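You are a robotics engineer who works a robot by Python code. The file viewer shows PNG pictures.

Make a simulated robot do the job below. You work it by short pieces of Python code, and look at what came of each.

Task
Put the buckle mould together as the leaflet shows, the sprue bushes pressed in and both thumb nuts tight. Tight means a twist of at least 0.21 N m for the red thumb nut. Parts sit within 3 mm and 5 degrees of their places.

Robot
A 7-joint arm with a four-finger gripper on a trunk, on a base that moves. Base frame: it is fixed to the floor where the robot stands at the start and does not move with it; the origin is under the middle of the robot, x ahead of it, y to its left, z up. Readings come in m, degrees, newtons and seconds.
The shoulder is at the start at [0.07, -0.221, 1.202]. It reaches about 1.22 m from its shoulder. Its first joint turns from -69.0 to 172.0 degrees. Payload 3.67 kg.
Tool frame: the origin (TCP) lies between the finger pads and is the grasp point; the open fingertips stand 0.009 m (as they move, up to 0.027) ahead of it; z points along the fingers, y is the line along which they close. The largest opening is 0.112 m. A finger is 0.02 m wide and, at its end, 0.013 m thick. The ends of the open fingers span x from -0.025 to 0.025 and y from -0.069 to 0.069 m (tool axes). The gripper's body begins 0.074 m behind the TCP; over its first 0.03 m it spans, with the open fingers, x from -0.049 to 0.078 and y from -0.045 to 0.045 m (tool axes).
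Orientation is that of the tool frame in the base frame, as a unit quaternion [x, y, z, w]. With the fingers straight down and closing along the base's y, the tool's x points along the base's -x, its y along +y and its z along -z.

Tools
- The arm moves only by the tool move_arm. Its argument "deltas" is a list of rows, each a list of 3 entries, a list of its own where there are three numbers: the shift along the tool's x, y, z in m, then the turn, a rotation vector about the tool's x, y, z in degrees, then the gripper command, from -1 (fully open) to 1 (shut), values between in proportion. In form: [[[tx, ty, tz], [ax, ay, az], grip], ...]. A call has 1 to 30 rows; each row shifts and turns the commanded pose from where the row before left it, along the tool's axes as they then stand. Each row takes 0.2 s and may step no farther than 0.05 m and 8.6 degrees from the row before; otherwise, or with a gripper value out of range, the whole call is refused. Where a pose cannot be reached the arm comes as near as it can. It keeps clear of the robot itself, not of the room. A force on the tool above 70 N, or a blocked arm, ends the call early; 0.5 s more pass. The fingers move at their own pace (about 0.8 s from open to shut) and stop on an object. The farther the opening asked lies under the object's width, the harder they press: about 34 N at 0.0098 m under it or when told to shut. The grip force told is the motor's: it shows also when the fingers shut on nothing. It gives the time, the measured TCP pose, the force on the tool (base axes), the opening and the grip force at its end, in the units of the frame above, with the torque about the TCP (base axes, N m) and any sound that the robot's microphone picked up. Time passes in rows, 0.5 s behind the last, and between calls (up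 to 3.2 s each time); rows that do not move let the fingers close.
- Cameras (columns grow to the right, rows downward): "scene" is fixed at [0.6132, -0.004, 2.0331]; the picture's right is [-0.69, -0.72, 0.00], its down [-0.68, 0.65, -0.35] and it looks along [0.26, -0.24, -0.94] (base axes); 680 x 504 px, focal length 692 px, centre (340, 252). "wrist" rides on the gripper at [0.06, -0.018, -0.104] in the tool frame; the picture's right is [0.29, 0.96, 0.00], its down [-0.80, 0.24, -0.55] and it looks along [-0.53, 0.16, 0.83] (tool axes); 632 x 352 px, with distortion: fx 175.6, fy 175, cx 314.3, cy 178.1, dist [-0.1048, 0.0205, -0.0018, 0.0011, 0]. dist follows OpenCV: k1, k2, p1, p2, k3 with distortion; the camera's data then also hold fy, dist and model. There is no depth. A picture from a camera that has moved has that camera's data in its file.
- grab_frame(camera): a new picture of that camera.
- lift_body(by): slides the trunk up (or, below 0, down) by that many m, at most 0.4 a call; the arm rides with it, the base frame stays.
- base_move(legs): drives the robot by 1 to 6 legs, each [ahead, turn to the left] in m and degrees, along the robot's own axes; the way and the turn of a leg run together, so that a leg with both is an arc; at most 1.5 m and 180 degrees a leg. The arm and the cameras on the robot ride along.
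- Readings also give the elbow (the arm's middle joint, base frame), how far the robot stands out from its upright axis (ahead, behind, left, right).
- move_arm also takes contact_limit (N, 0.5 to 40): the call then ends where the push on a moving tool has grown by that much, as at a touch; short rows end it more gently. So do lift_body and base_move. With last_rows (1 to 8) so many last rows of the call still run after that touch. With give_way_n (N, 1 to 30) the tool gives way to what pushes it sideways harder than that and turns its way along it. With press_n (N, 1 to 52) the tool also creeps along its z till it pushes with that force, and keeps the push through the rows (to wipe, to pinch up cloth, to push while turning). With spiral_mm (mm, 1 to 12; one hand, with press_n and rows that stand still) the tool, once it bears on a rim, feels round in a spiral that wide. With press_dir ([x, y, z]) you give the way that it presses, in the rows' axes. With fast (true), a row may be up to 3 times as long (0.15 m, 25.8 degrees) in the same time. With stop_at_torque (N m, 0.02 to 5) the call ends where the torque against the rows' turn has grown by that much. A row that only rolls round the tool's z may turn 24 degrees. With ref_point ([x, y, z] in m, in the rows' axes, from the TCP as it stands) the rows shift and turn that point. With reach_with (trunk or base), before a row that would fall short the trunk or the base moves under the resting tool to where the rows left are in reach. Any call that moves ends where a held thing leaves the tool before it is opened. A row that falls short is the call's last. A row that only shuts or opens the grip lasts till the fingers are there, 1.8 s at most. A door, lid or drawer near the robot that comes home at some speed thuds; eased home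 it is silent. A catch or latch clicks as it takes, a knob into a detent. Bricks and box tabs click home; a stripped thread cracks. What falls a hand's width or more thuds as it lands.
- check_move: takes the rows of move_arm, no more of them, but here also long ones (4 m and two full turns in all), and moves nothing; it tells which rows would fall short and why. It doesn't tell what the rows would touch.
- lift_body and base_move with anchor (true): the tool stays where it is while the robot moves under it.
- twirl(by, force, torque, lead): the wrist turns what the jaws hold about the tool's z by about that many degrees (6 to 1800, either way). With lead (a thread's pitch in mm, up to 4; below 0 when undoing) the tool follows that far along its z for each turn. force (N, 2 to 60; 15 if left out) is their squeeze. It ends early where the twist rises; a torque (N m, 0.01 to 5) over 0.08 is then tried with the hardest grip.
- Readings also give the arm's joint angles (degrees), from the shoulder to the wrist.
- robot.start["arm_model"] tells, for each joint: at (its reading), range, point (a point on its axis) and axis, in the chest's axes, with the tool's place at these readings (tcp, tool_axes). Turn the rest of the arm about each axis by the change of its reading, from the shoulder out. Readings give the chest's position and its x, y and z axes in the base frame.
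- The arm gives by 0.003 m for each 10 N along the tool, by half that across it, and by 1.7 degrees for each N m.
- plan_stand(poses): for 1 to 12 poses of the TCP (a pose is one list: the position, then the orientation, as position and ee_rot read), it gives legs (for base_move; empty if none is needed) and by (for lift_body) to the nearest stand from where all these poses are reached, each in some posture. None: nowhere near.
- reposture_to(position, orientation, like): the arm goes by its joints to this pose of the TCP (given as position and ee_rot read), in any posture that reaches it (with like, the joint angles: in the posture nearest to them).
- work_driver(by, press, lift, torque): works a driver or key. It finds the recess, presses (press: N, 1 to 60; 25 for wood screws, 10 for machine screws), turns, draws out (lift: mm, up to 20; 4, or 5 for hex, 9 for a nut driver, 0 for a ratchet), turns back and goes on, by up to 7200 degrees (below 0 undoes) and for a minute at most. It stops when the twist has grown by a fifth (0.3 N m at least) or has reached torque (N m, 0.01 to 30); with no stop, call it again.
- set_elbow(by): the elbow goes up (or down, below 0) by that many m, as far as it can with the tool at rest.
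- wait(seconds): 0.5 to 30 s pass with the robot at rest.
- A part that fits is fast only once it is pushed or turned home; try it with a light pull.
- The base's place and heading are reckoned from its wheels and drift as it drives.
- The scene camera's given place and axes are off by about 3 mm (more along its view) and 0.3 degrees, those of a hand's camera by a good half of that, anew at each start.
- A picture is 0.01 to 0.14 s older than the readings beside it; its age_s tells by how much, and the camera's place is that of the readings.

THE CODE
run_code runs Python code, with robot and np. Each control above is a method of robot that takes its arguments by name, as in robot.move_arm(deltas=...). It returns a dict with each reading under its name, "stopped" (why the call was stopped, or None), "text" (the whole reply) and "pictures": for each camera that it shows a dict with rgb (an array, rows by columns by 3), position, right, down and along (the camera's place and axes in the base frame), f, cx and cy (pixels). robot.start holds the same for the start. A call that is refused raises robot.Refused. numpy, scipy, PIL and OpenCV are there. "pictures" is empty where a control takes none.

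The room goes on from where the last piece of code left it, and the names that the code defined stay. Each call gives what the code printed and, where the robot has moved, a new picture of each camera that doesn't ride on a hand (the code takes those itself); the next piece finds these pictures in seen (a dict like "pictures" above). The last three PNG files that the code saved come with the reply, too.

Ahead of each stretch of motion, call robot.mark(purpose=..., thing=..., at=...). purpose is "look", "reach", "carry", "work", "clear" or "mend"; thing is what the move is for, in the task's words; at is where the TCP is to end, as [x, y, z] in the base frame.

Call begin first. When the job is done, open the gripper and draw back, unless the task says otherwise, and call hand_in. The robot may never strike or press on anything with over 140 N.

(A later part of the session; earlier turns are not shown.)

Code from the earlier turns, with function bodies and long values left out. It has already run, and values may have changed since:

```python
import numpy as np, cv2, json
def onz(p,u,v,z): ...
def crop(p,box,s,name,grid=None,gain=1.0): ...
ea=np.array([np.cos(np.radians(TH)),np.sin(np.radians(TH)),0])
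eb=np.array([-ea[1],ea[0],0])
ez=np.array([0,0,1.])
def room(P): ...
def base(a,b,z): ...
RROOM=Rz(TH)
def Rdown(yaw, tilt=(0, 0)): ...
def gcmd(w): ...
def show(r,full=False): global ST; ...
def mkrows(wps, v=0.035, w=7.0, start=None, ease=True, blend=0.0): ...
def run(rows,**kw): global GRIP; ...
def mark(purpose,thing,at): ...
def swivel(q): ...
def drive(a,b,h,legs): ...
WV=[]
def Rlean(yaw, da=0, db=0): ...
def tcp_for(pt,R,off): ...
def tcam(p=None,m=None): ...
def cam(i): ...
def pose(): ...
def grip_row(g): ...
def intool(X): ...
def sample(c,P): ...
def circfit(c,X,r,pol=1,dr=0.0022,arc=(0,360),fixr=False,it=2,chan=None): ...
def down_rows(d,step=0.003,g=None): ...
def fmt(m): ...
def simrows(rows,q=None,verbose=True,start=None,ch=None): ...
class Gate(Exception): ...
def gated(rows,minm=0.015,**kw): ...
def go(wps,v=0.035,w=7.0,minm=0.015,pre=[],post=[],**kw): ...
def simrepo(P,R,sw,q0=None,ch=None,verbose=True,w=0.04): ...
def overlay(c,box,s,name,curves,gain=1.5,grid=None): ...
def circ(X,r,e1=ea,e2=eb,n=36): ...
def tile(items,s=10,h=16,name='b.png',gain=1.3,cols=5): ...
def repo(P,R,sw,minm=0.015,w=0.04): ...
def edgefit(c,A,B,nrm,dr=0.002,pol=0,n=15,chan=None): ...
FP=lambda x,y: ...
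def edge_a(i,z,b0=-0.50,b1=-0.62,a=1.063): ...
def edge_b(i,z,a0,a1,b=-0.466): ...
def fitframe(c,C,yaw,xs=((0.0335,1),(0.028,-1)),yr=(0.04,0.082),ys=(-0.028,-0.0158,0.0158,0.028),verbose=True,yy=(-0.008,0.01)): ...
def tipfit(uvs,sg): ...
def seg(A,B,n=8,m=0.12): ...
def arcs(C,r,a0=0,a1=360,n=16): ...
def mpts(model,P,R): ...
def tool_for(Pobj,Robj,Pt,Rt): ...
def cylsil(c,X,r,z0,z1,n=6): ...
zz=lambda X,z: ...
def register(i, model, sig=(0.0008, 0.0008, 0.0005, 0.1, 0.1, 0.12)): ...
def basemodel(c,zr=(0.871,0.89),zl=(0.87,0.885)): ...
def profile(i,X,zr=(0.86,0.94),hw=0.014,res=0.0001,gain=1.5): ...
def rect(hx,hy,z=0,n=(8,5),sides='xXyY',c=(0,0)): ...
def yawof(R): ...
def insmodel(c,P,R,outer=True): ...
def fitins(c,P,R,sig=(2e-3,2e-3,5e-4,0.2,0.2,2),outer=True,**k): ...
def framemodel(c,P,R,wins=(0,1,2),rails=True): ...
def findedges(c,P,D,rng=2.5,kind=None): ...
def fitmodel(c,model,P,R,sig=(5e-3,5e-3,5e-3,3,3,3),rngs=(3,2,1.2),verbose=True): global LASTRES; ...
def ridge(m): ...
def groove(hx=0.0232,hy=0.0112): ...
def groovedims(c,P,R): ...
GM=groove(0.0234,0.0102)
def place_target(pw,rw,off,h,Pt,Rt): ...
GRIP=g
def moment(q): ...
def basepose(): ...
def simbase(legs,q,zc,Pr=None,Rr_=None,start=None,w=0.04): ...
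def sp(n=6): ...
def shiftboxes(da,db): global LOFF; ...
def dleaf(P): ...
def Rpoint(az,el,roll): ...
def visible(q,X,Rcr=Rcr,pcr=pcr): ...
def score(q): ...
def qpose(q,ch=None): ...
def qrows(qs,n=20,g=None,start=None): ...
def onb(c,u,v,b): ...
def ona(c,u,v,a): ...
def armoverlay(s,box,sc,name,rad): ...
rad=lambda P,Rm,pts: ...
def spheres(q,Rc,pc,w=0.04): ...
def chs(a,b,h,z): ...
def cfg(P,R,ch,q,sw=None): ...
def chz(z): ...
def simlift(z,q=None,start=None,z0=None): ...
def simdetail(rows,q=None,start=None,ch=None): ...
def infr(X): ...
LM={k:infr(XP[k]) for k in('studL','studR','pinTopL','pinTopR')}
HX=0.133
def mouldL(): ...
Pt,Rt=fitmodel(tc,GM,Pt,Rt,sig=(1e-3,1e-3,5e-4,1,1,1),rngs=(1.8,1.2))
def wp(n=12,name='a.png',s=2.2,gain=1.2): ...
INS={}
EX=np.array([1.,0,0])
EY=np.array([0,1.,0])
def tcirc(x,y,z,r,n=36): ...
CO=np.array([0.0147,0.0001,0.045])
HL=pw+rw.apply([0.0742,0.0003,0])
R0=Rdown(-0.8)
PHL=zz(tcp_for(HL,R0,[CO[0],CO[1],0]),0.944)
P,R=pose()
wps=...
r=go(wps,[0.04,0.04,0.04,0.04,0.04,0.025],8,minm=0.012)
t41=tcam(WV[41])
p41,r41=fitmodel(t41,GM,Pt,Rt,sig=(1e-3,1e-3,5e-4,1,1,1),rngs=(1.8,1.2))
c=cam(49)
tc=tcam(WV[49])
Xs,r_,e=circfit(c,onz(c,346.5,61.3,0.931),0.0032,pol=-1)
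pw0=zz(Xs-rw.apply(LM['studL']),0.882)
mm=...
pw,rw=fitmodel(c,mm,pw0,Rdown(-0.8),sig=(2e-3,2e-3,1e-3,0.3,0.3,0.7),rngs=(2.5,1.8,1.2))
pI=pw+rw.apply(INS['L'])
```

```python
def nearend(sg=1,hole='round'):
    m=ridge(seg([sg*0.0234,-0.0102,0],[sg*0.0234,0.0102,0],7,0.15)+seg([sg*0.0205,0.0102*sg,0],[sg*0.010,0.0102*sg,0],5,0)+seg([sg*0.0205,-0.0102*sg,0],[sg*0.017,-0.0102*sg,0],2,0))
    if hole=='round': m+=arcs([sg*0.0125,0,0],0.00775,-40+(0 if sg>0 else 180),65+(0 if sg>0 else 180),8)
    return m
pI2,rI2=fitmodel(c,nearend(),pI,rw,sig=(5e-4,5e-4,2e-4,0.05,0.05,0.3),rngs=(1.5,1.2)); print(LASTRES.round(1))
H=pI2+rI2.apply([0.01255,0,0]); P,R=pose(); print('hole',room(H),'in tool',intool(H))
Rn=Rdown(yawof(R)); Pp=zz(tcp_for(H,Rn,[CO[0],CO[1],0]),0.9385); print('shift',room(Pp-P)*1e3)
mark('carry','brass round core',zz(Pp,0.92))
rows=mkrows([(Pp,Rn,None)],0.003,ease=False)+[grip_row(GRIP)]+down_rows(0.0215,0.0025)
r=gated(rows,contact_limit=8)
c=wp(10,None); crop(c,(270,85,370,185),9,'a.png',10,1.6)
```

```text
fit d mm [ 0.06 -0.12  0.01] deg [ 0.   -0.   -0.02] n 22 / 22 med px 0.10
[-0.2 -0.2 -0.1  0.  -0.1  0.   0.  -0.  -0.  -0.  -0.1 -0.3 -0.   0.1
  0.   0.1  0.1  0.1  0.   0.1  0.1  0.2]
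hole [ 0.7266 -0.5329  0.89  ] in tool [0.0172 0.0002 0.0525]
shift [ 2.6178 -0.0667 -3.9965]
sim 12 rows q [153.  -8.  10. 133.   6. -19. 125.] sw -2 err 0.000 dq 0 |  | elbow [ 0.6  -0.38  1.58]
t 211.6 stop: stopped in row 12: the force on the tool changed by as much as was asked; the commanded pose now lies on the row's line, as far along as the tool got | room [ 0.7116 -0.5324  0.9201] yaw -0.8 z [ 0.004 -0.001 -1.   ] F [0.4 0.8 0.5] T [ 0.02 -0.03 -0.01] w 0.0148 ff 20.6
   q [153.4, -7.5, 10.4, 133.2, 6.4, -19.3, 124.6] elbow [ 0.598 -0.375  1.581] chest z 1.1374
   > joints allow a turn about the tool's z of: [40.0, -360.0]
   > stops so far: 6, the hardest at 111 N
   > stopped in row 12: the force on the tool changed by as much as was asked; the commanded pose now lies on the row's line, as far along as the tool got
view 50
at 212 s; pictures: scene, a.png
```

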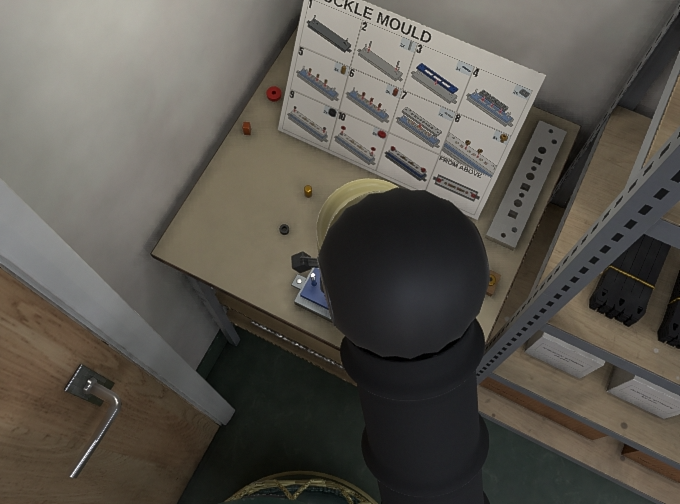

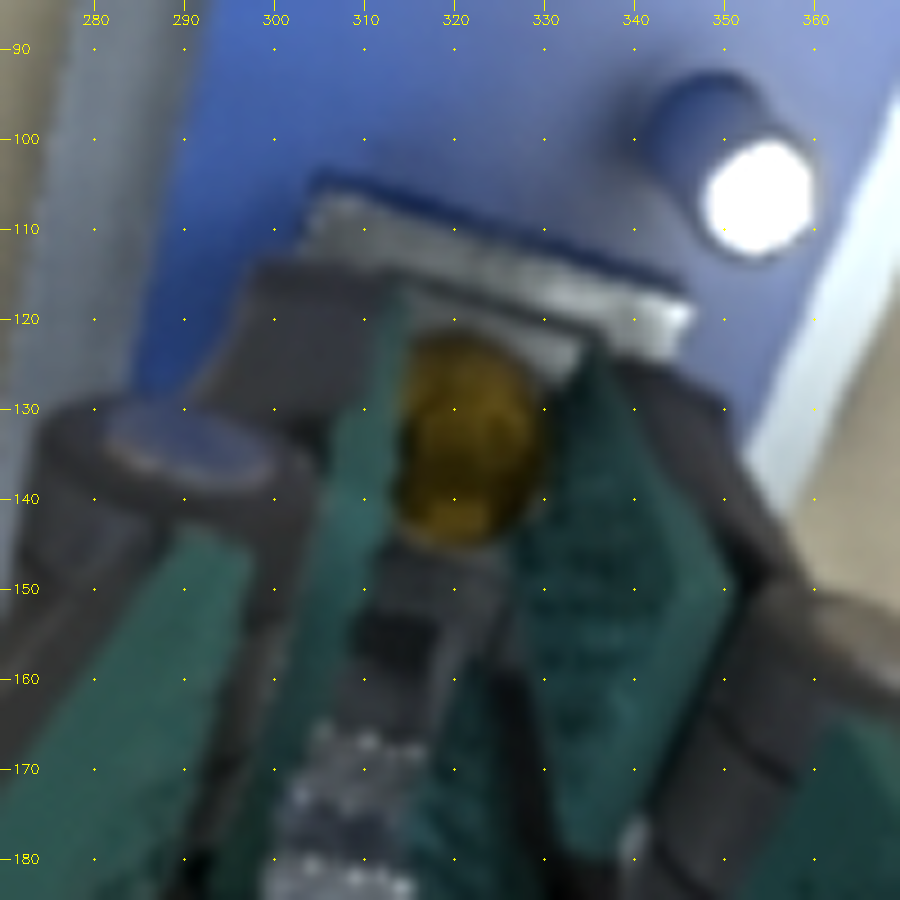

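```python
XB=base(1.0015,-1.031,0.875); RB=Rlean(0,10,0)
PB=tcp_for(XB,RB,[0.015,0,0.018]); PH=PB+0.04*ez+0.009*eb-0.008*ea; print(room(PB),room(PH))
P,R=pose()
for zt in(1.138,1.17):
    st=(P+(zt-1.138)*ez,R)
    wps=[(zz(P,0.96),None,gcmd(0.032)),(base(0.735,-0.62,1.03),Rdown(0),None),(base(0.775,-0.85,1.17),Rlean(0,2,-4),None),(base(0.80,-0.93,1.183),Rlean(0,4,-8),None),(base(0.83,-1.0,1.168),Rlean(0,7,-6),None),(base(0.87,-1.017,1.10),Rlean(0,10,-2),None),(base(0.95,-1.021,0.97),RB,None),(PH,RB,None)]
    rows=mkrows(wps,0.04,8,start=st); q2,_,_=simrows(rows,start=st,ch=chz(zt))
    for legs in([[0.07,0],[0.055,27]],[[0.085,0],[0.045,30]]):
        qn,(a,b,h)=simbase(legs,q2,zt,room(PH),RROOM.T@RB.as_matrix())
        q,e,m=cfg(PB,RB,chs(a,b,h,zt),qn); print('  bottom',q.round(),fmt(m),moment(q))
```

```text
[ 0.9836 -1.031   0.8901] [ 0.9756 -1.022   0.9301]
sim 23 rows q [101.  -4.   5.  22.   4. -74. 121.] sw 5 err 0.000 dq 9 | wallL 27 wallB 19 shelf 50 leaf 4 | elbow [ 0.68 -0.62  1.2 ]
base -> [  0.642  -0.118 -35.9  ] q [136.  23. -13.  87.   3. -41. 116.] sw 7 err 0.000 min [102.  -4. -13.  25.   3. -73. 116.] max [136.  23.   6.  87.   5. -41. 121.] wallL 27 wallB 19 leaf 6 tool [ 0.976 -1.022  0.93 ]
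  bottom [132.  24. -12.  85.   3. -39. 116.] wallL 19 wallB 10 leaf 21 [ 4.9983 -4.4199]
base -> [  0.643  -0.123 -32.9  ] q [139.  26. -16.  89.   3. -39. 116.] sw 7 err 0.000 min [103.  -4. -16.  25.   3. -72. 116.] max [139.  26.   6.  89.   5. -39. 121.] wallL 27 wallB 19 leaf 7 tool [ 0.976 -1.022  0.93 ]
  bottom [135.  27. -15.  87.   3. -38. 115.] wallL 19 wallB 10 leaf 23 [ 4.7828 -4.6536]
sim 22 rows q [ 99.  -4.   5.  22.   4. -72. 120.] sw 5 err 0.000 dq 9 | wallL 27 wallB 19 shelf 34 leaf 7 | elbow [ 0.68 -0.62  1.22]
base -> [  0.642  -0.118 -35.9  ] q [134.  24. -13.  87.   3. -38. 115.] sw 7 err 0.000 min [100.  -4. -13.  24.   3. -71. 115.] max [134.  24.   6.  87.   5. -38. 120.] wallL 27 wallB 19 shelf 60 leaf 9 tool [ 0.976 -1.022  0.93 ]
  bottom [130.  25. -11.  84.   4. -37. 115.] wallL 19 wallB 10 leaf 24 [ 5.0525 -4.4406]
base -> [  0.643  -0.123 -32.9  ] q [136.  26. -16.  89.   3. -37. 115.] sw 7 err 0.000 min [101.  -4. -16.  25.   3. -71. 115.] max [136.  26.   6.  89.   5. -37. 120.] wallL 27 wallB 19 shelf 52 leaf 9 tool [ 0.976 -1.022  0.93 ]
  bottom [132.  27. -14.  87.   3. -35. 114.] wallL 19 wallB 10 leaf 25 [ 4.8381 -4.6784]
at 212 s; pictures: none, as the robot has not moved
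```

```python
P,R=pose(); PH=base(0.925,-1.021,0.965)
wps=[(zz(P,0.96),None,gcmd(0.032)),(base(0.735,-0.62,1.03),Rdown(0),None),(base(0.775,-0.85,1.17),Rlean(0,2,-4),None),(base(0.80,-0.93,1.183),Rlean(0,4,-8),None),(base(0.83,-1.0,1.168),Rlean(0,7,-6),None),(base(0.86,-1.017,1.10),Rlean(0,10,-2),None),(PH,RB,None)]
rows=[grip_row(gcmd(0.032))]+mkrows(wps,[0.025]+[0.04]*6,8); q2,m1,e1=simrows(rows)
legs=[[0.07,0],[0.055,27]]
qn,(a,b,h)=simbase(legs,q2,1.138,room(PH),RROOM.T@RB.as_matrix())
simrows(mkrows([(PB+0.025*ez,RB,None),(PB,RB,None)],0.02,start=(PH,RB)),qn,start=(PH,RB),ch=chs(a,b,h,1.138))
assert m1>0.015
mark('clear','brass round core',zz(P,0.96))
r=gated([grip_row(gcmd(0.032))]+mkrows([(zz(P,0.955),None,gcmd(0.032))],0.02)); c=wp(8,'b.png')
mark('reach','second brass round core',PB)
r=go(wps[1:],0.04,8)
c=wp(10,'a.png',gain=1.7)
```

```text
sim 23 rows q [111.  -0.   5.  38.   4. -68. 118.] sw 5 err 0.000 dq 9 | wallB 20 shelf 51 leaf 28 | elbow [ 0.65 -0.62  1.29]
base -> [  0.642  -0.118 -35.9  ] q [143.  25. -17.  91.   1. -42. 114.] sw 8 err 0.000 min [111.  -1. -17.  39.   1. -67. 114.] max [143.  25.   6.  91.   4. -42. 118.] wallB 20 shelf 44 leaf 31 tool [ 0.925 -1.021  0.965]
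sim 7 rows q [132.  24. -12.  85.   3. -39. 116.] sw 7 err 0.000 dq 2 | wallL 19 wallB 10 shelf 49 leaf 21 | elbow [ 0.74 -0.73  1.43]
sim 3 rows q [158.  -7.  11. 133.   6. -24. 125.] sw -2 err 0.000 dq 2 |  | elbow [ 0.58 -0.35  1.6 ]
t 212.9 stop: None | room [ 0.7122 -0.5323  0.9553] yaw -0.7 z [-0.005 -0.003 -1.   ] F [-1.   0.6 -0.8] T [ 0.    0.   -0.02] w 0.032 ff 0.0
   q [157.8, -7.8, 10.5, 133.0, 6.9, -24.0, 124.4] elbow [ 0.584 -0.339  1.602] chest z 1.1374
   > joints allow a turn about the tool's z of: [40.0, -360.0]
   > stops so far: 6, the hardest at 111 N
view 51
sim 21 rows q [111.  -1.   5.  38.   5. -68. 118.] sw 4 err 0.000 dq 9 | wallB 20 shelf 51 leaf 29 | elbow [ 0.65 -0.62  1.29]
t 217.6 stop: None | room [ 0.9244 -1.0225  0.9641] yaw -0.1 z [ 0.174  0.002 -0.985] F [-0.4  0.   0.4] T [ 0.02 -0.04 -0.01] w 0.032 ff 0.0
   q [110.6, -1.0, 3.6, 37.4, 6.1, -68.4, 117.4] elbow [ 0.651 -0.616  1.286] chest z 1.136
   > joints allow a turn about the tool's z of: [60.0, -300.0]
   > stops so far: 6, the hardest at 111 N
view 52
at 218 s; pictures: scene, b.png, a.png
```

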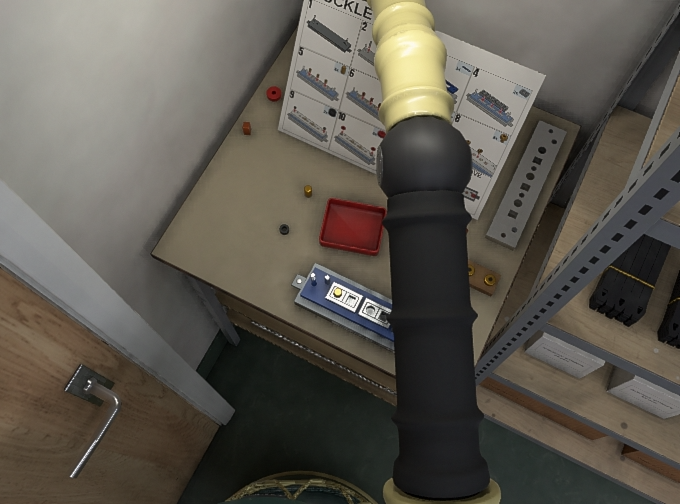

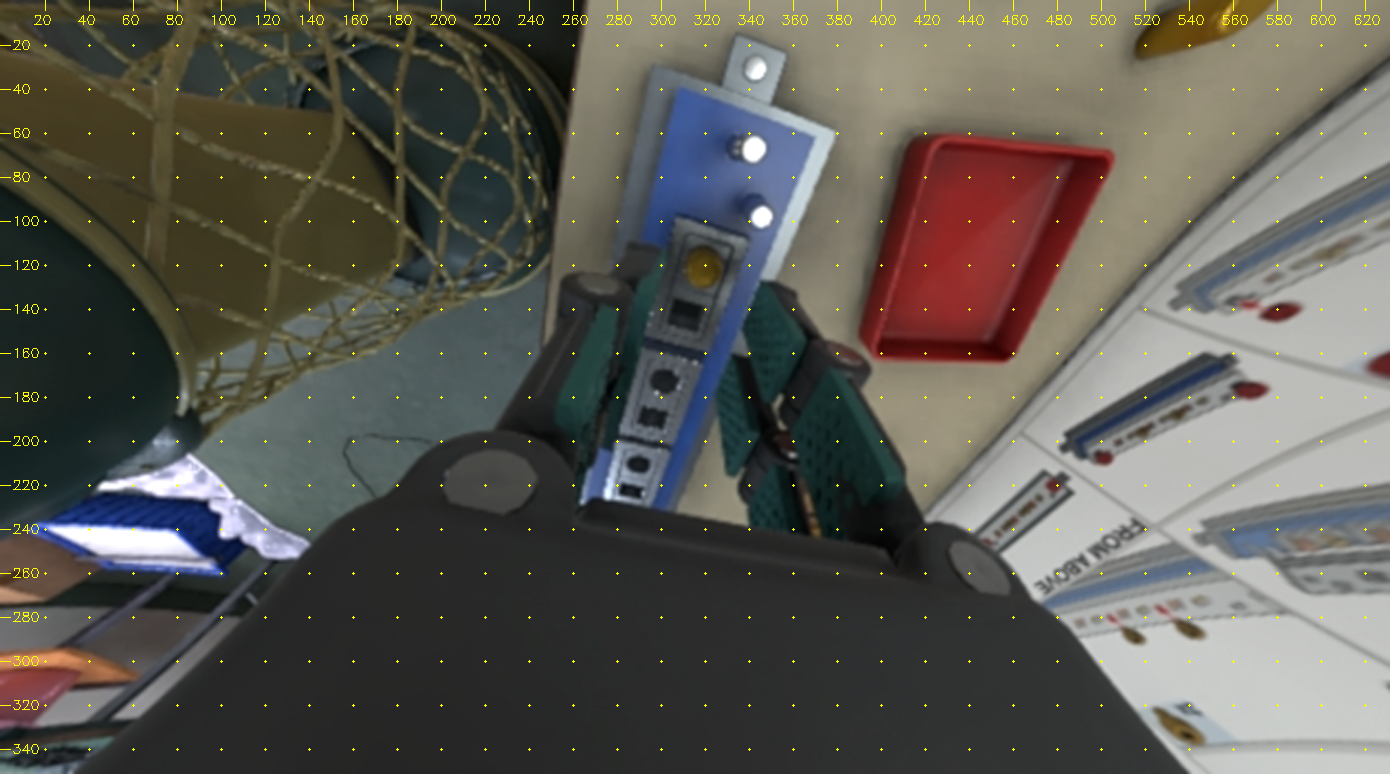

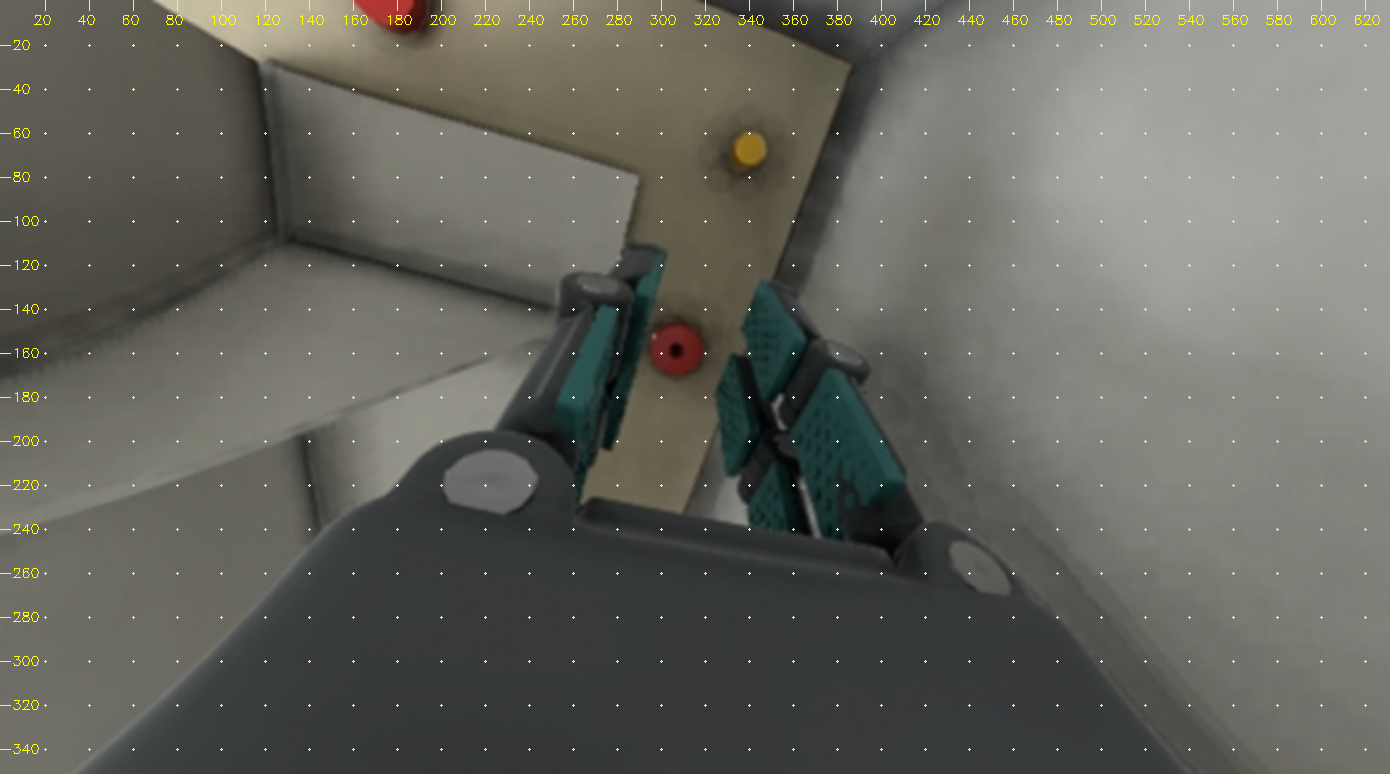

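```python
c=cam(52); X,r_,e=circfit(c,onz(c,340.3,67,0.875),0.007,pol=-1,chan=(1,0.7,-0.5)); print(room(X),r_,e, room(onz(c,386.3,29,0.848)))
r=show(robot.base_move(legs=[[0.07,0],[0.05,26]],anchor=True)); print(basepose())
c=wp(12,'a.png',gain=1.7)
```

```text
[ 1.0045 -1.0302  0.875 ] 0.006885043461796036 9.642233077175079e-05 [ 1.063  -1.0696  0.848 ]
t 223.8 stop: None | room [ 0.9202 -1.0219  0.9652] yaw -0.3 z [ 0.18   0.001 -0.984] F [-0.6 -0.2 -0.5] T [ 0.04 -0.    0.02] w 0.032 ff 0.1
   q [141.7, 24.5, -16.0, 89.6, 1.7, -42.1, 113.8] elbow [ 0.68  -0.702  1.483] chest z 1.1384
   > stops so far: 6, the hardest at 111 N
(np.float64(0.6399459574079613), np.float64(-0.11038342990325978), -37.3)
view 53
at 224 s; pictures: scene, a.png
```

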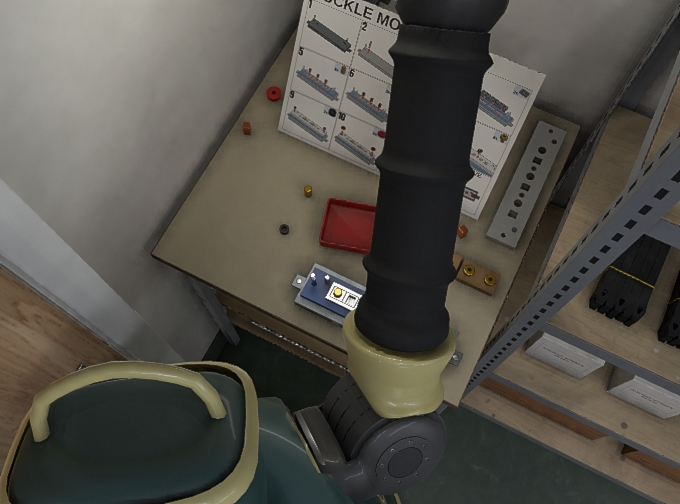

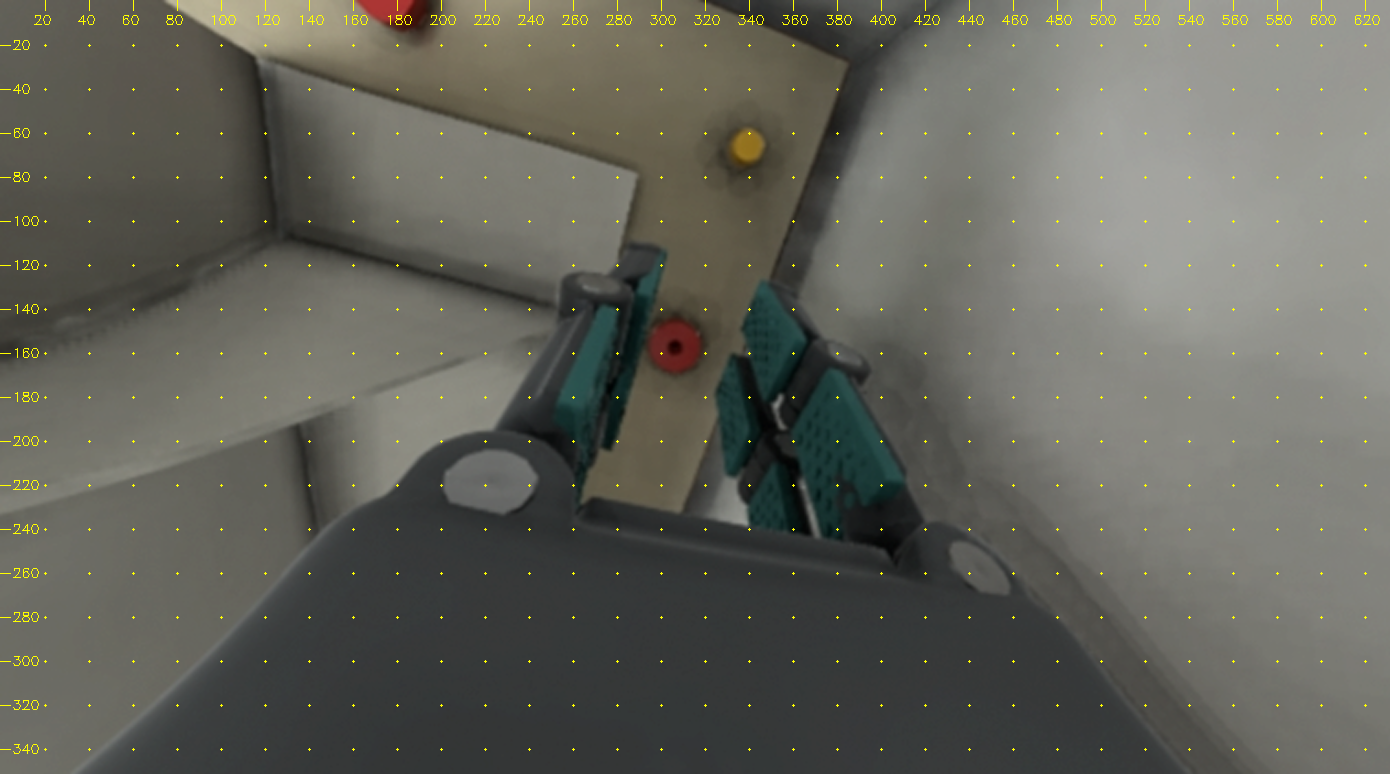

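```python
c=cam(53); XB,r_,e=circfit(c,onz(c,339.5,65.5,0.875),0.007,pol=-1,chan=(1,0.7,-0.5)); print(room(XB),r_,e, room(onz(c,385.3,27.6,0.848)))
RB=Rlean(-0.7,9,0); PB=tcp_for(XB,RB,[0.0155,0,0.0175]); print(room(PB))
mark('reach','second brass round core',PB)
r=go([(PB+0.022*ez-0.006*ea,RB,None)],0.025,5,minm=0.006)
r=go([(PB,RB,None)],0.008,5,minm=0.006,contact_limit=8)
assert not r['stopped']
r=run([grip_row(gcmd(0.018)),grip_row(gcmd(0.009)),grip_row(gcmd(0.009))])
c=wp(12,None); crop(c,(270,85,370,185),9,'a.png',10,2.2)
```

```text
[ 1.0016 -1.0292  0.875 ] 0.006743344266916443 0.00012423167092343902 [ 1.0607 -1.0688  0.848 ]
[ 0.9835 -1.029   0.8899]
sim 5 rows q [133.  22. -12.  83.   3. -42. 117.] sw 6 err 0.000 dq 2 | wallL 23 wallB 11 shelf 54 leaf 32 | elbow [ 0.74 -0.72  1.44]
t 225.9 stop: None | room [ 0.9775 -1.0304  0.9121] yaw -0.6 z [ 0.159 -0.004 -0.987] F [-0.   0.8 -0.7] T [-0.01 -0.01  0.01] w 0.032 ff 0.1
   q [133.0, 21.9, -12.4, 83.6, 4.1, -41.4, 115.9] elbow [ 0.741 -0.717  1.439] chest z 1.1384
   > joints allow a turn about the tool's z of: [90.0, -330.0]
   > stops so far: 6, the hardest at 111 N
sim 4 rows q [131.  22. -12.  83.   4. -40. 116.] sw 5 err 0.000 dq 1 | wallL 17 wallB 10 leaf 19 | elbow [ 0.75 -0.72  1.42]
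t 227.4 stop: None | room [ 0.9821 -1.0278  0.8907] yaw -0.7 z [ 0.154  0.003 -0.988] F [-0.6  0.9  0.6] T [ 0.02  0.02 -0.01] w 0.032 ff 0.1
   q [130.9, 21.9, -11.7, 82.9, 4.7, -40.7, 115.8] elbow [ 0.751 -0.723  1.428] chest z 1.1384
   > joints allow a turn about the tool's z of: [90.0, -330.0]
   > stops so far: 6, the hardest at 111 N
t 228.6 stop: None | room [ 0.9823 -1.0284  0.8902] yaw -0.7 z [ 0.155  0.005 -0.988] F [-0.1 -0.5  0.2] T [-0.05 -0.01  0.01] w 0.0154 ff 19.7
   q [130.8, 21.9, -11.7, 82.8, 4.7, -40.8, 115.7] elbow [ 0.752 -0.725  1.423] chest z 1.1384
   > mean force: [0.13, 0.02, 0.1]
   > joints allow a turn about the tool's z of: [90.0, -330.0]
   > stops so far: 6, the hardest at 111 N
view 54
at 229 s; pictures: scene, a.png
```

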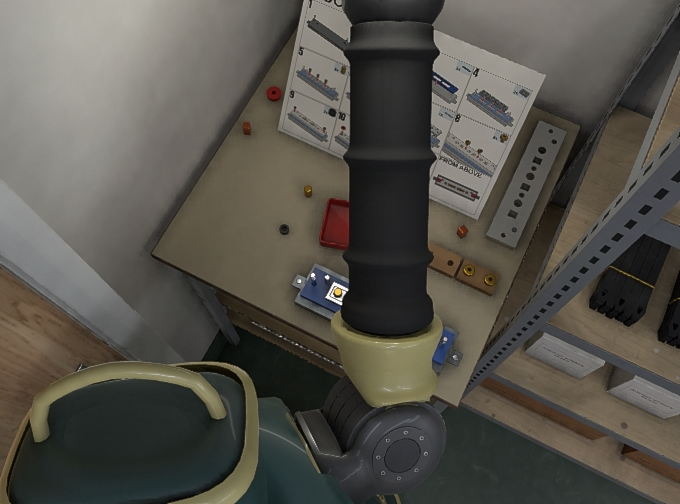

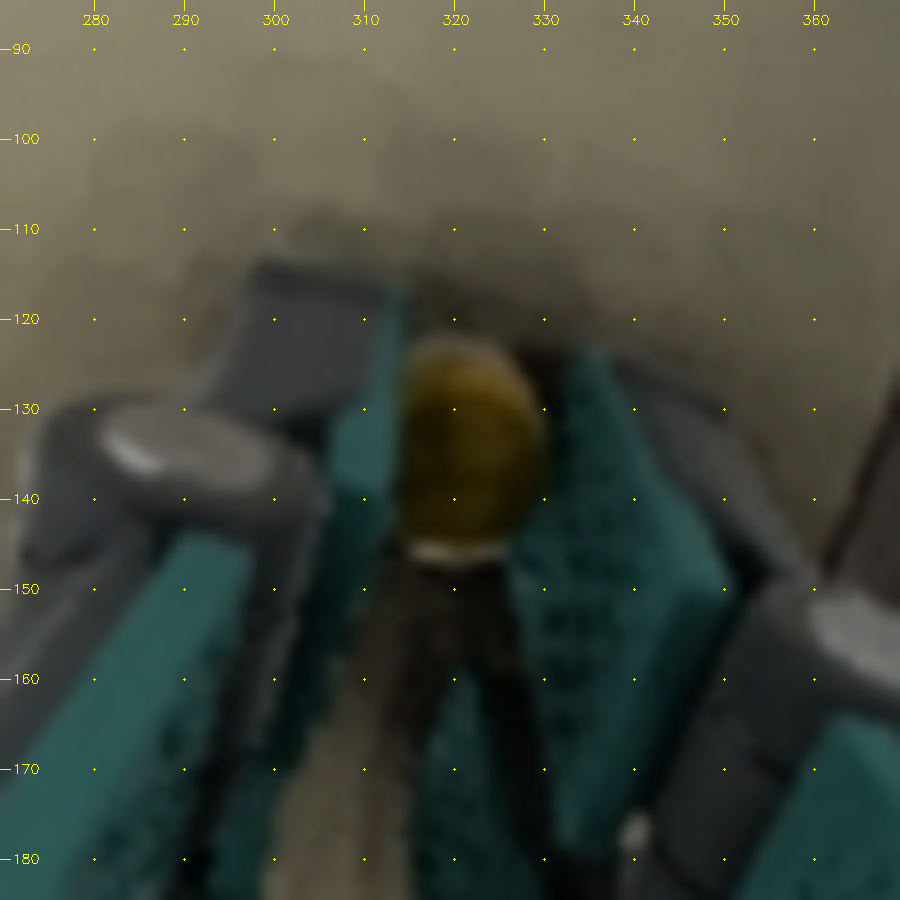

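```python
c=cam(54); P,R=pose()
f=onz(c,321.3,121.6,0.848); t=onz(c,319.5,147.0,0.875); print(room(f),room(t))
Xc=zz((f+t)/2,0.875); print(room(Xc))
Xc=P+R.apply(intool(Xc)*[1,0,1])
overlay(c,(300,108,345,153),20,'a.png',[(c,circ(Xc,0.0072),(255,0,0)),(c,circ(zz(Xc,0.848),0.0072),(0,255,0))],gain=3.2)
CO=intool(zz(Xc,0.848)); CT=intool(Xc); RB=R; print(CO,CT)
```

```text
[ 1.0077 -1.0281  0.848 ] [ 0.9929 -1.0292  0.875 ]
[ 1.0003 -1.0286  0.875 ]
[0.0107 0.0002 0.0442] [ 0.0149 -0.      0.0176]
at 229 s; pictures: a.png
```

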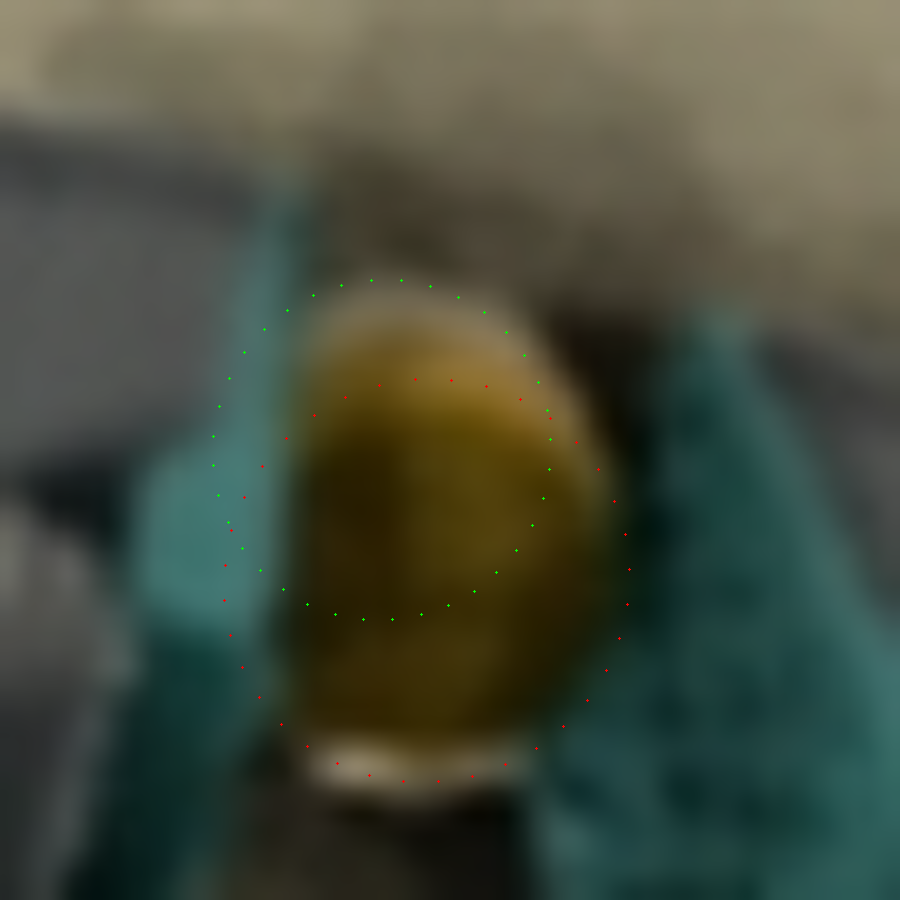

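```python
a0,b0,h0=basepose()
tests=[('holeR',(0.588,-0.533,0.92),0),('sqR',(0.563,-0.533,0.92),0),('studR',(0.531,-0.531,0.95),0),('plate',(0.505,-0.894,0.878),90),('bushR',(0.497,-0.68,0.895),0),('cu2',(0.56,-0.75,0.893),0),('cu3',(1.026,-0.78,0.893),90),('plateOn',(0.652,-0.532,0.93),180)]
for legs in([[0,-25],[-0.125,0]],[[0,-30],[-0.16,0]],[[0,-33],[-0.16,10]]):
    a,b,h=drive(a0,b0,h0,legs)[-1]; print(legs,np.round([a,b,h],3))
    for n,X,yw in tests:
        s=n
        for sw in(0,-15,-30):
            q,e,m=cfg(base(*X),Rdown(yw),chs(a,b,h,1.138),np.array([150,0,0,110,0,-30,120.-yw]),sw); s+=' | sw%d e%.0f j%s %s'%(swivel(q),e*1e3,q[[0,1,3]].round().astype(int),fmt(m))
        print('  ',s)
```

```text
[[0, -25], [-0.125, 0]] [  0.582   0.    -62.3  ]
   holeR | sw0 e0 j[156   1 141]  | sw-14 e0 j[154 -12 141]  | sw-27 e0 j[152 -23 141] 
   sqR | sw0 e0 j[156   3 142]  | sw-15 e0 j[154 -11 142]  | sw-28 e0 j[151 -23 142] 
   studR | sw0 e0 j[161   3 143]  | sw-15 e0 j[158 -10 143]  | sw-29 e0 j[153 -23 143] 
   plate | sw0 e0 j[134  16  94] rack -18 leaf 4 | sw-14 e0 j[130   6  94] rack 38 leaf 4 | sw-29 e0 j[125  -4  94] rack 38 leaf 4
   bushR | sw0 e0 j[148  11 126] rack 9 | sw-14 e0 j[144  -2 126] rack 30 | sw-29 e0 j[138 -13 126] rack 30
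   cu2 | sw0 e0 j[143   9 115] rack 39 leaf 14 | sw-15 e0 j[139  -3 115] leaf 14 | sw-30 e0 j[134 -14 115] leaf 14
   cu3 | sw0 e0 j[123 -14  69] wallL 11 leaf 10 | sw-15 e0 j[123 -23  69] wallL 11 leaf 10 | sw-15 e0 j[123 -23  69] wallL 11 leaf 10
   plateOn | sw0 e0 j[155  -2 137]  | sw-15 e0 j[156 -15 137]  | sw-23 e0 j[155 -23 137] 
[[0, -30], [-0.16, 0]] [  0.578   0.037 -67.3  ]
   holeR | sw0 e0 j[153   0 134]  | sw-14 e0 j[152 -14 134]  | sw-25 e0 j[151 -23 134] 
   sqR | sw0 e0 j[153   1 135]  | sw-14 e0 j[152 -12 135]  | sw-26 e0 j[150 -23 135] 
   studR | sw0 e0 j[158   2 137]  | sw-14 e0 j[156 -11 137]  | sw-28 e0 j[152 -23 137] 
   plate | sw0 e0 j[129  12  85] rack -17 leaf 4 | sw-15 e0 j[126   3  85] rack 38 leaf 4 | sw-29 e0 j[122  -6  85] rack 38 leaf 4
   bushR | sw0 e0 j[144   8 118] rack 11 | sw-14 e0 j[141  -4 118] rack 30 | sw-30 e0 j[136 -16 118] rack 30
   cu2 | sw0 e0 j[139   6 107] rack 41 leaf 14 | sw-15 e0 j[136  -6 107] leaf 14 | sw-29 e0 j[132 -16 107] leaf 14
   cu3 | sw0 e0 j[117 -18  57] wallL 11 leaf 10 | sw-10 e0 j[118 -23  57] wallL 11 leaf 10 | sw-10 e0 j[118 -23  57] wallL 11 leaf 10
   plateOn | sw0 e0 j[153  -4 130]  | sw-15 e0 j[153 -17 130]  | sw-22 e0 j[153 -23 130] 
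[[0, -33], [-0.16, 10]] [  0.573   0.035 -60.3  ]
   holeR | sw0 e0 j[154   3 137]  | sw-15 e0 j[152 -11 137]  | sw-29 e0 j[148 -23 137] 
   sqR | sw0 e0 j[155   4 139]  | sw-14 e0 j[152  -9 139]  | sw-29 e0 j[148 -22 139] 
   studR | sw0 e0 j[160   5 140]  | sw-15 e0 j[156  -8 140]  | sw-29 e0 j[151 -21 140] 
   plate | sw0 e0 j[132  18  89] rack -15 leaf 4 | sw-14 e0 j[128   8  89] rack 38 leaf 4 | sw-30 e0 j[123  -1  89] rack 38 leaf 4
   bushR | sw0 e0 j[147  12 122] rack 13 | sw-15 e0 j[142   0 122] rack 30 | sw-29 e0 j[136 -11 122] rack 30
   cu2 | sw0 e0 j[141  11 110] rack 41 leaf 14 | sw-15 e0 j[138  -1 110] leaf 14 | sw-29 e0 j[132 -11 110] leaf 14
   cu3 | sw0 e0 j[120 -12  64] wallL 11 leaf 10 | sw-15 e0 j[120 -20  64] wallL 11 leaf 10 | sw-21 e0 j[119 -23  64] wallL 11 leaf 10
   plateOn | sw0 e0 j[154  -1 134]  | sw-15 e0 j[153 -14 134]  | sw-25 e0 j[152 -23 134]
at 229 s; pictures: none, as the robot has not moved
```

```python
RB=Rlean(-0.8,8.9,0)
HM=pw+rw.apply([0.0121,0,0]); PHM=tcp_for(zz(HM,0.900),RB,CO); print(room(PHM))
PH=base(0.80,-1.021,0.962)
rows=mkrows([(pose()[0]+0.02*ez+0.002*eb-0.003*ea,RB,None),(base(0.93,-1.021,0.945),RB,None),(PH,RB,None)],[0.02,0.035,0.035]); q1,_,_=simrows(rows)
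legs=[[0,-27],[-0.145,0]]
qn,(a,b,h)=simbase(legs,q1,1.138,room(PH),RROOM.T@RB.as_matrix())
wps=[(base(0.785,-1.016,1.11),Rlean(0,9,-2),None),(base(0.775,-1.0,1.19),Rlean(0,9,-6),None),(base(0.765,-0.93,1.20),Rlean(0,9,-8),None),(base(0.745,-0.85,1.18),Rlean(0,9,-4),None),(base(0.66,-0.57,0.99),RB,None),(PHM,RB,None)]
rows2=mkrows(wps,[0.04,0.04,0.04,0.04,0.04,0.025],8,start=(PH,RB)); q3,m3,e3=simrows(rows2,qn,start=(PH,RB),ch=chs(a,b,h,1.138))
assert m3>0.015 and e3<0.002
mark('carry','second brass round core',zz(PHM,0.92))
r=gated(rows,0.006)
r=show(robot.base_move(legs=legs,anchor=True)); print(basepose()); assert not r['stopped']
c=wp(6,'b.png',gain=1.7)
```

```text
[ 0.6473 -0.5312  0.9421]
sim 8 rows q [149.  29. -24.  96.  -1. -40. 108.] sw 9 err 0.000 dq 3 | wallL 19 wallB 13 shelf 28 leaf 24 | elbow [ 0.61 -0.7   1.5 ]
base -> [  0.577   0.02  -64.3  ] q [114.   5.   4.  45.   3. -66. 112.] sw 6 err 0.000 min [114.   5. -22.  45.  -1. -66. 108.] max [147.  28.   4.  96.   3. -41. 112.] wallB 19 shelf 31 leaf 33 tool [ 0.8   -1.021  0.962]
sim 22 rows q [156.   5.   5. 136.   4. -16. 115.] sw 7 err 0.000 dq 10 | wallB 20 shelf 52 leaf 30 | elbow [ 0.47 -0.38  1.6 ]
sim 8 rows q [149.  29. -24.  96.  -1. -40. 108.] sw 9 err 0.000 dq 3 | wallL 19 wallB 13 shelf 28 leaf 24 | elbow [ 0.61 -0.7   1.5 ]
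t 230.7 stop: None | room [ 0.8004 -1.0211  0.9611] yaw -0.9 z [ 0.152 -0.001 -0.988] F [ 0.3  0.3 -0.6] T [-0.02 -0.03  0.02] w 0.0154 ff 19.4
   q [148.9, 28.8, -24.4, 96.7, -1.4, -40.1, 108.7] elbow [ 0.614 -0.696  1.506] chest z 1.1384
   > joints allow a turn about the tool's z of: [110.0, -320.0]
   > stops so far: 6, the hardest at 111 N
t 238.4 stop: None | room [ 0.8051 -1.022   0.9617] yaw -0.6 z [ 0.153 -0.003 -0.988] F [ 0.1  0.3 -1.3] T [-0.01  0.    0.02] w 0.0154 ff 19.3
   q [114.4, 5.0, 3.3, 45.4, 3.1, -65.5, 112.0] elbow [ 0.584 -0.6    1.32 ] chest z 1.1402
   > stops so far: 6, the hardest at 111 N
(np.float64(0.5811867165248632), np.float64(0.013260864792622076), -63.900000000000006)
view 55
at 238 s; pictures: scene, b.png
```

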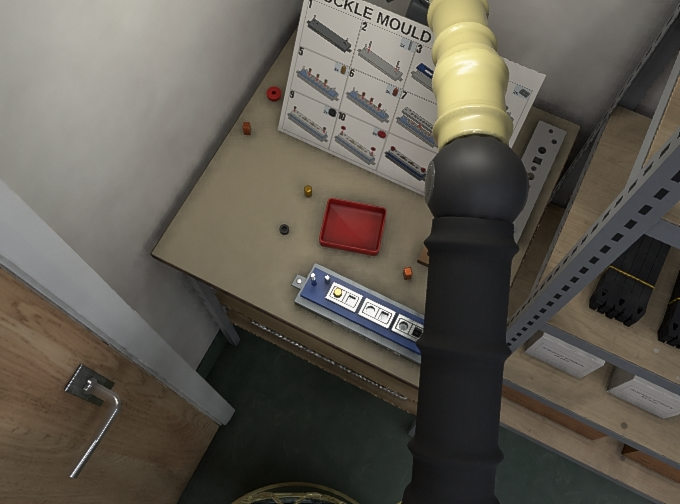

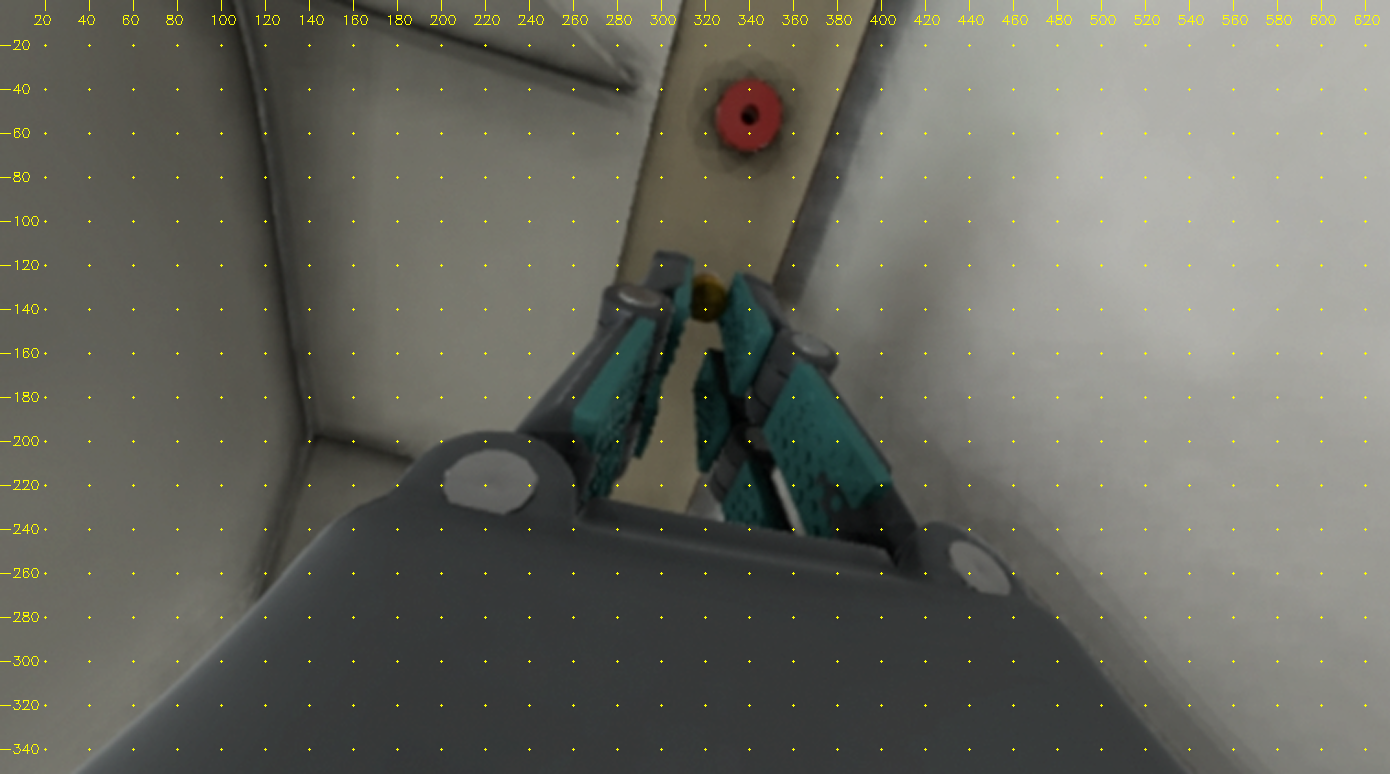

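```python
c=cam(55); Xn,rn,e=circfit(c,onz(c,340,52,0.863),0.015,pol=-1,chan=(1,-1,0)); print('nut',room(Xn),rn); NUTB=Xn
r=go(wps,[0.04,0.04,0.04,0.04,0.04,0.025],8,minm=0.012)
c=wp(12,'a.png')
```

```text
nut [ 0.8974 -1.0272  0.863 ] 0.014792774765704215
sim 22 rows q [156.   5.   5. 137.   5. -15. 114.] sw 7 err 0.000 dq 10 | wallB 20 shelf 49 leaf 30 | elbow [ 0.48 -0.38  1.6 ]
t 243.2 stop: None | room [ 0.6508 -0.5322  0.9407] yaw -0.5 z [ 0.153 -0.003 -0.988] F [ 0.1  0.7 -0.1] T [-0.02  0.02 -0.01] w 0.0154 ff 19.7
   q [155.9, 4.5, 4.6, 136.4, 5.7, -15.7, 113.2] elbow [ 0.481 -0.382  1.599] chest z 1.1406
   > joints allow a turn about the tool's z of: [100.0, -360.0]
   > stops so far: 6, the hardest at 111 N
view 56
at 243 s; pictures: scene, a.png
```

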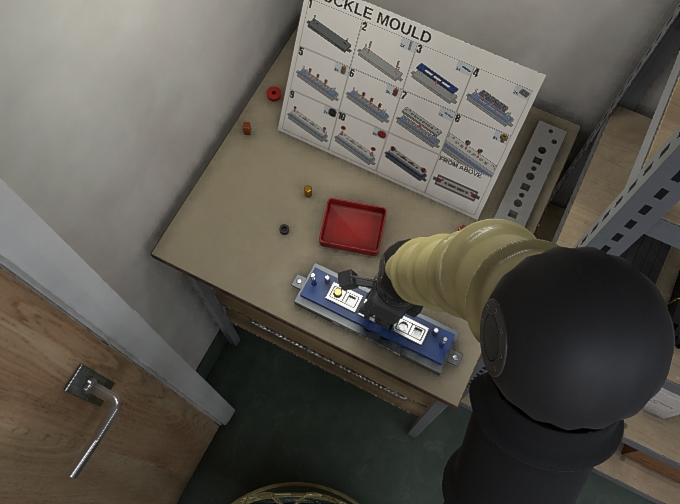

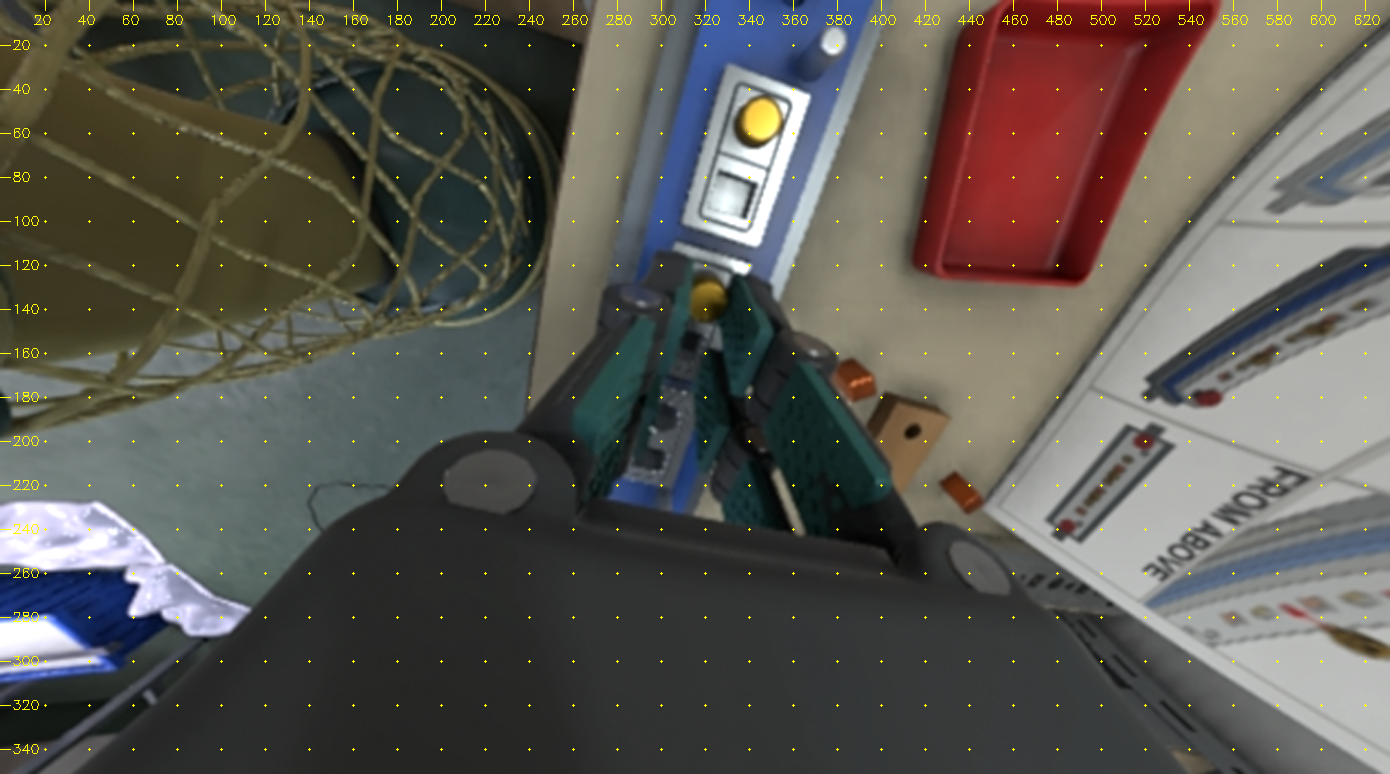

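```python
c=cam(56); tc=tcam(WV[56]); P,R=pose()
X0=onz(c,337.5,72.5,0.890); print(room(X0))
pL,rL=fitmodel(c,GM,X0,rw,sig=(2e-3,2e-3,8e-4,0.2,0.2,1),rngs=(2.5,1.8,1.2)); print(room(pL),yawof(rL))
pM=pL+rL.apply([-0.062,0,0])
me=seg([0.028,-0.016,0],[0.028,0.016,0],8,0.1)+ridge(seg([0.0234,-0.005,0],[0.0234,0.0102,0],6,0.1))+seg([0.028,0.016,0],[0.0225,0.016,0],3,0.2)+seg([0.028,-0.016,0],[0.025,-0.016,0],2,0.2)
pM2,rM2=fitmodel(c,me,pM,rL,sig=(7e-4,4e-4,1e-4,0.05,0.05,0.2),rngs=(1.8,1.2)); print(LASTRES.round(1))
H=pM2+rM2.apply([0.01255,0,0]); print('hole',room(H),'core',room(P+R.apply(CO)))
overlay(c,(295,95,355,155),15,'a.png',[(c,mpts(GM,pM2,rM2),(255,0,0)),(c,mpts(me,pM2,rM2),(255,0,255)),(c,mpts(GM,pL,rL),(255,0,0)),(c,circ(H,0.00775),(0,255,255)),(c,circ(P+R.apply(CT),0.0073),(255,255,0)),(c,circ(P+R.apply(CO),0.0073),(0,255,0))],gain=1.4)
```

```text
[ 0.716  -0.5343  0.89  ]
fit d mm [-0.12 -0.01 -0.48] deg [-0.    0.01 -0.15] n 31 / 31 med px 0.08
[ 0.7159 -0.5342  0.8905] -0.7610058867041481
fit d mm [-0.91 -0.2   0.  ] deg [ 0.   -0.   -0.03] n 19 / 19 med px 0.11
[-0.1 -0.1 -0.1 -0.1  0.2 -0.  -0.1  0.1 -0.   0.1  0.2 -0.  -0.  -0.4
 -0.2 -0.6 -0.9  0.2  0.1]
hole [ 0.6655 -0.5334  0.8899] core [ 0.6681 -0.5318  0.8992]
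at 243 s; pictures: a.png
```

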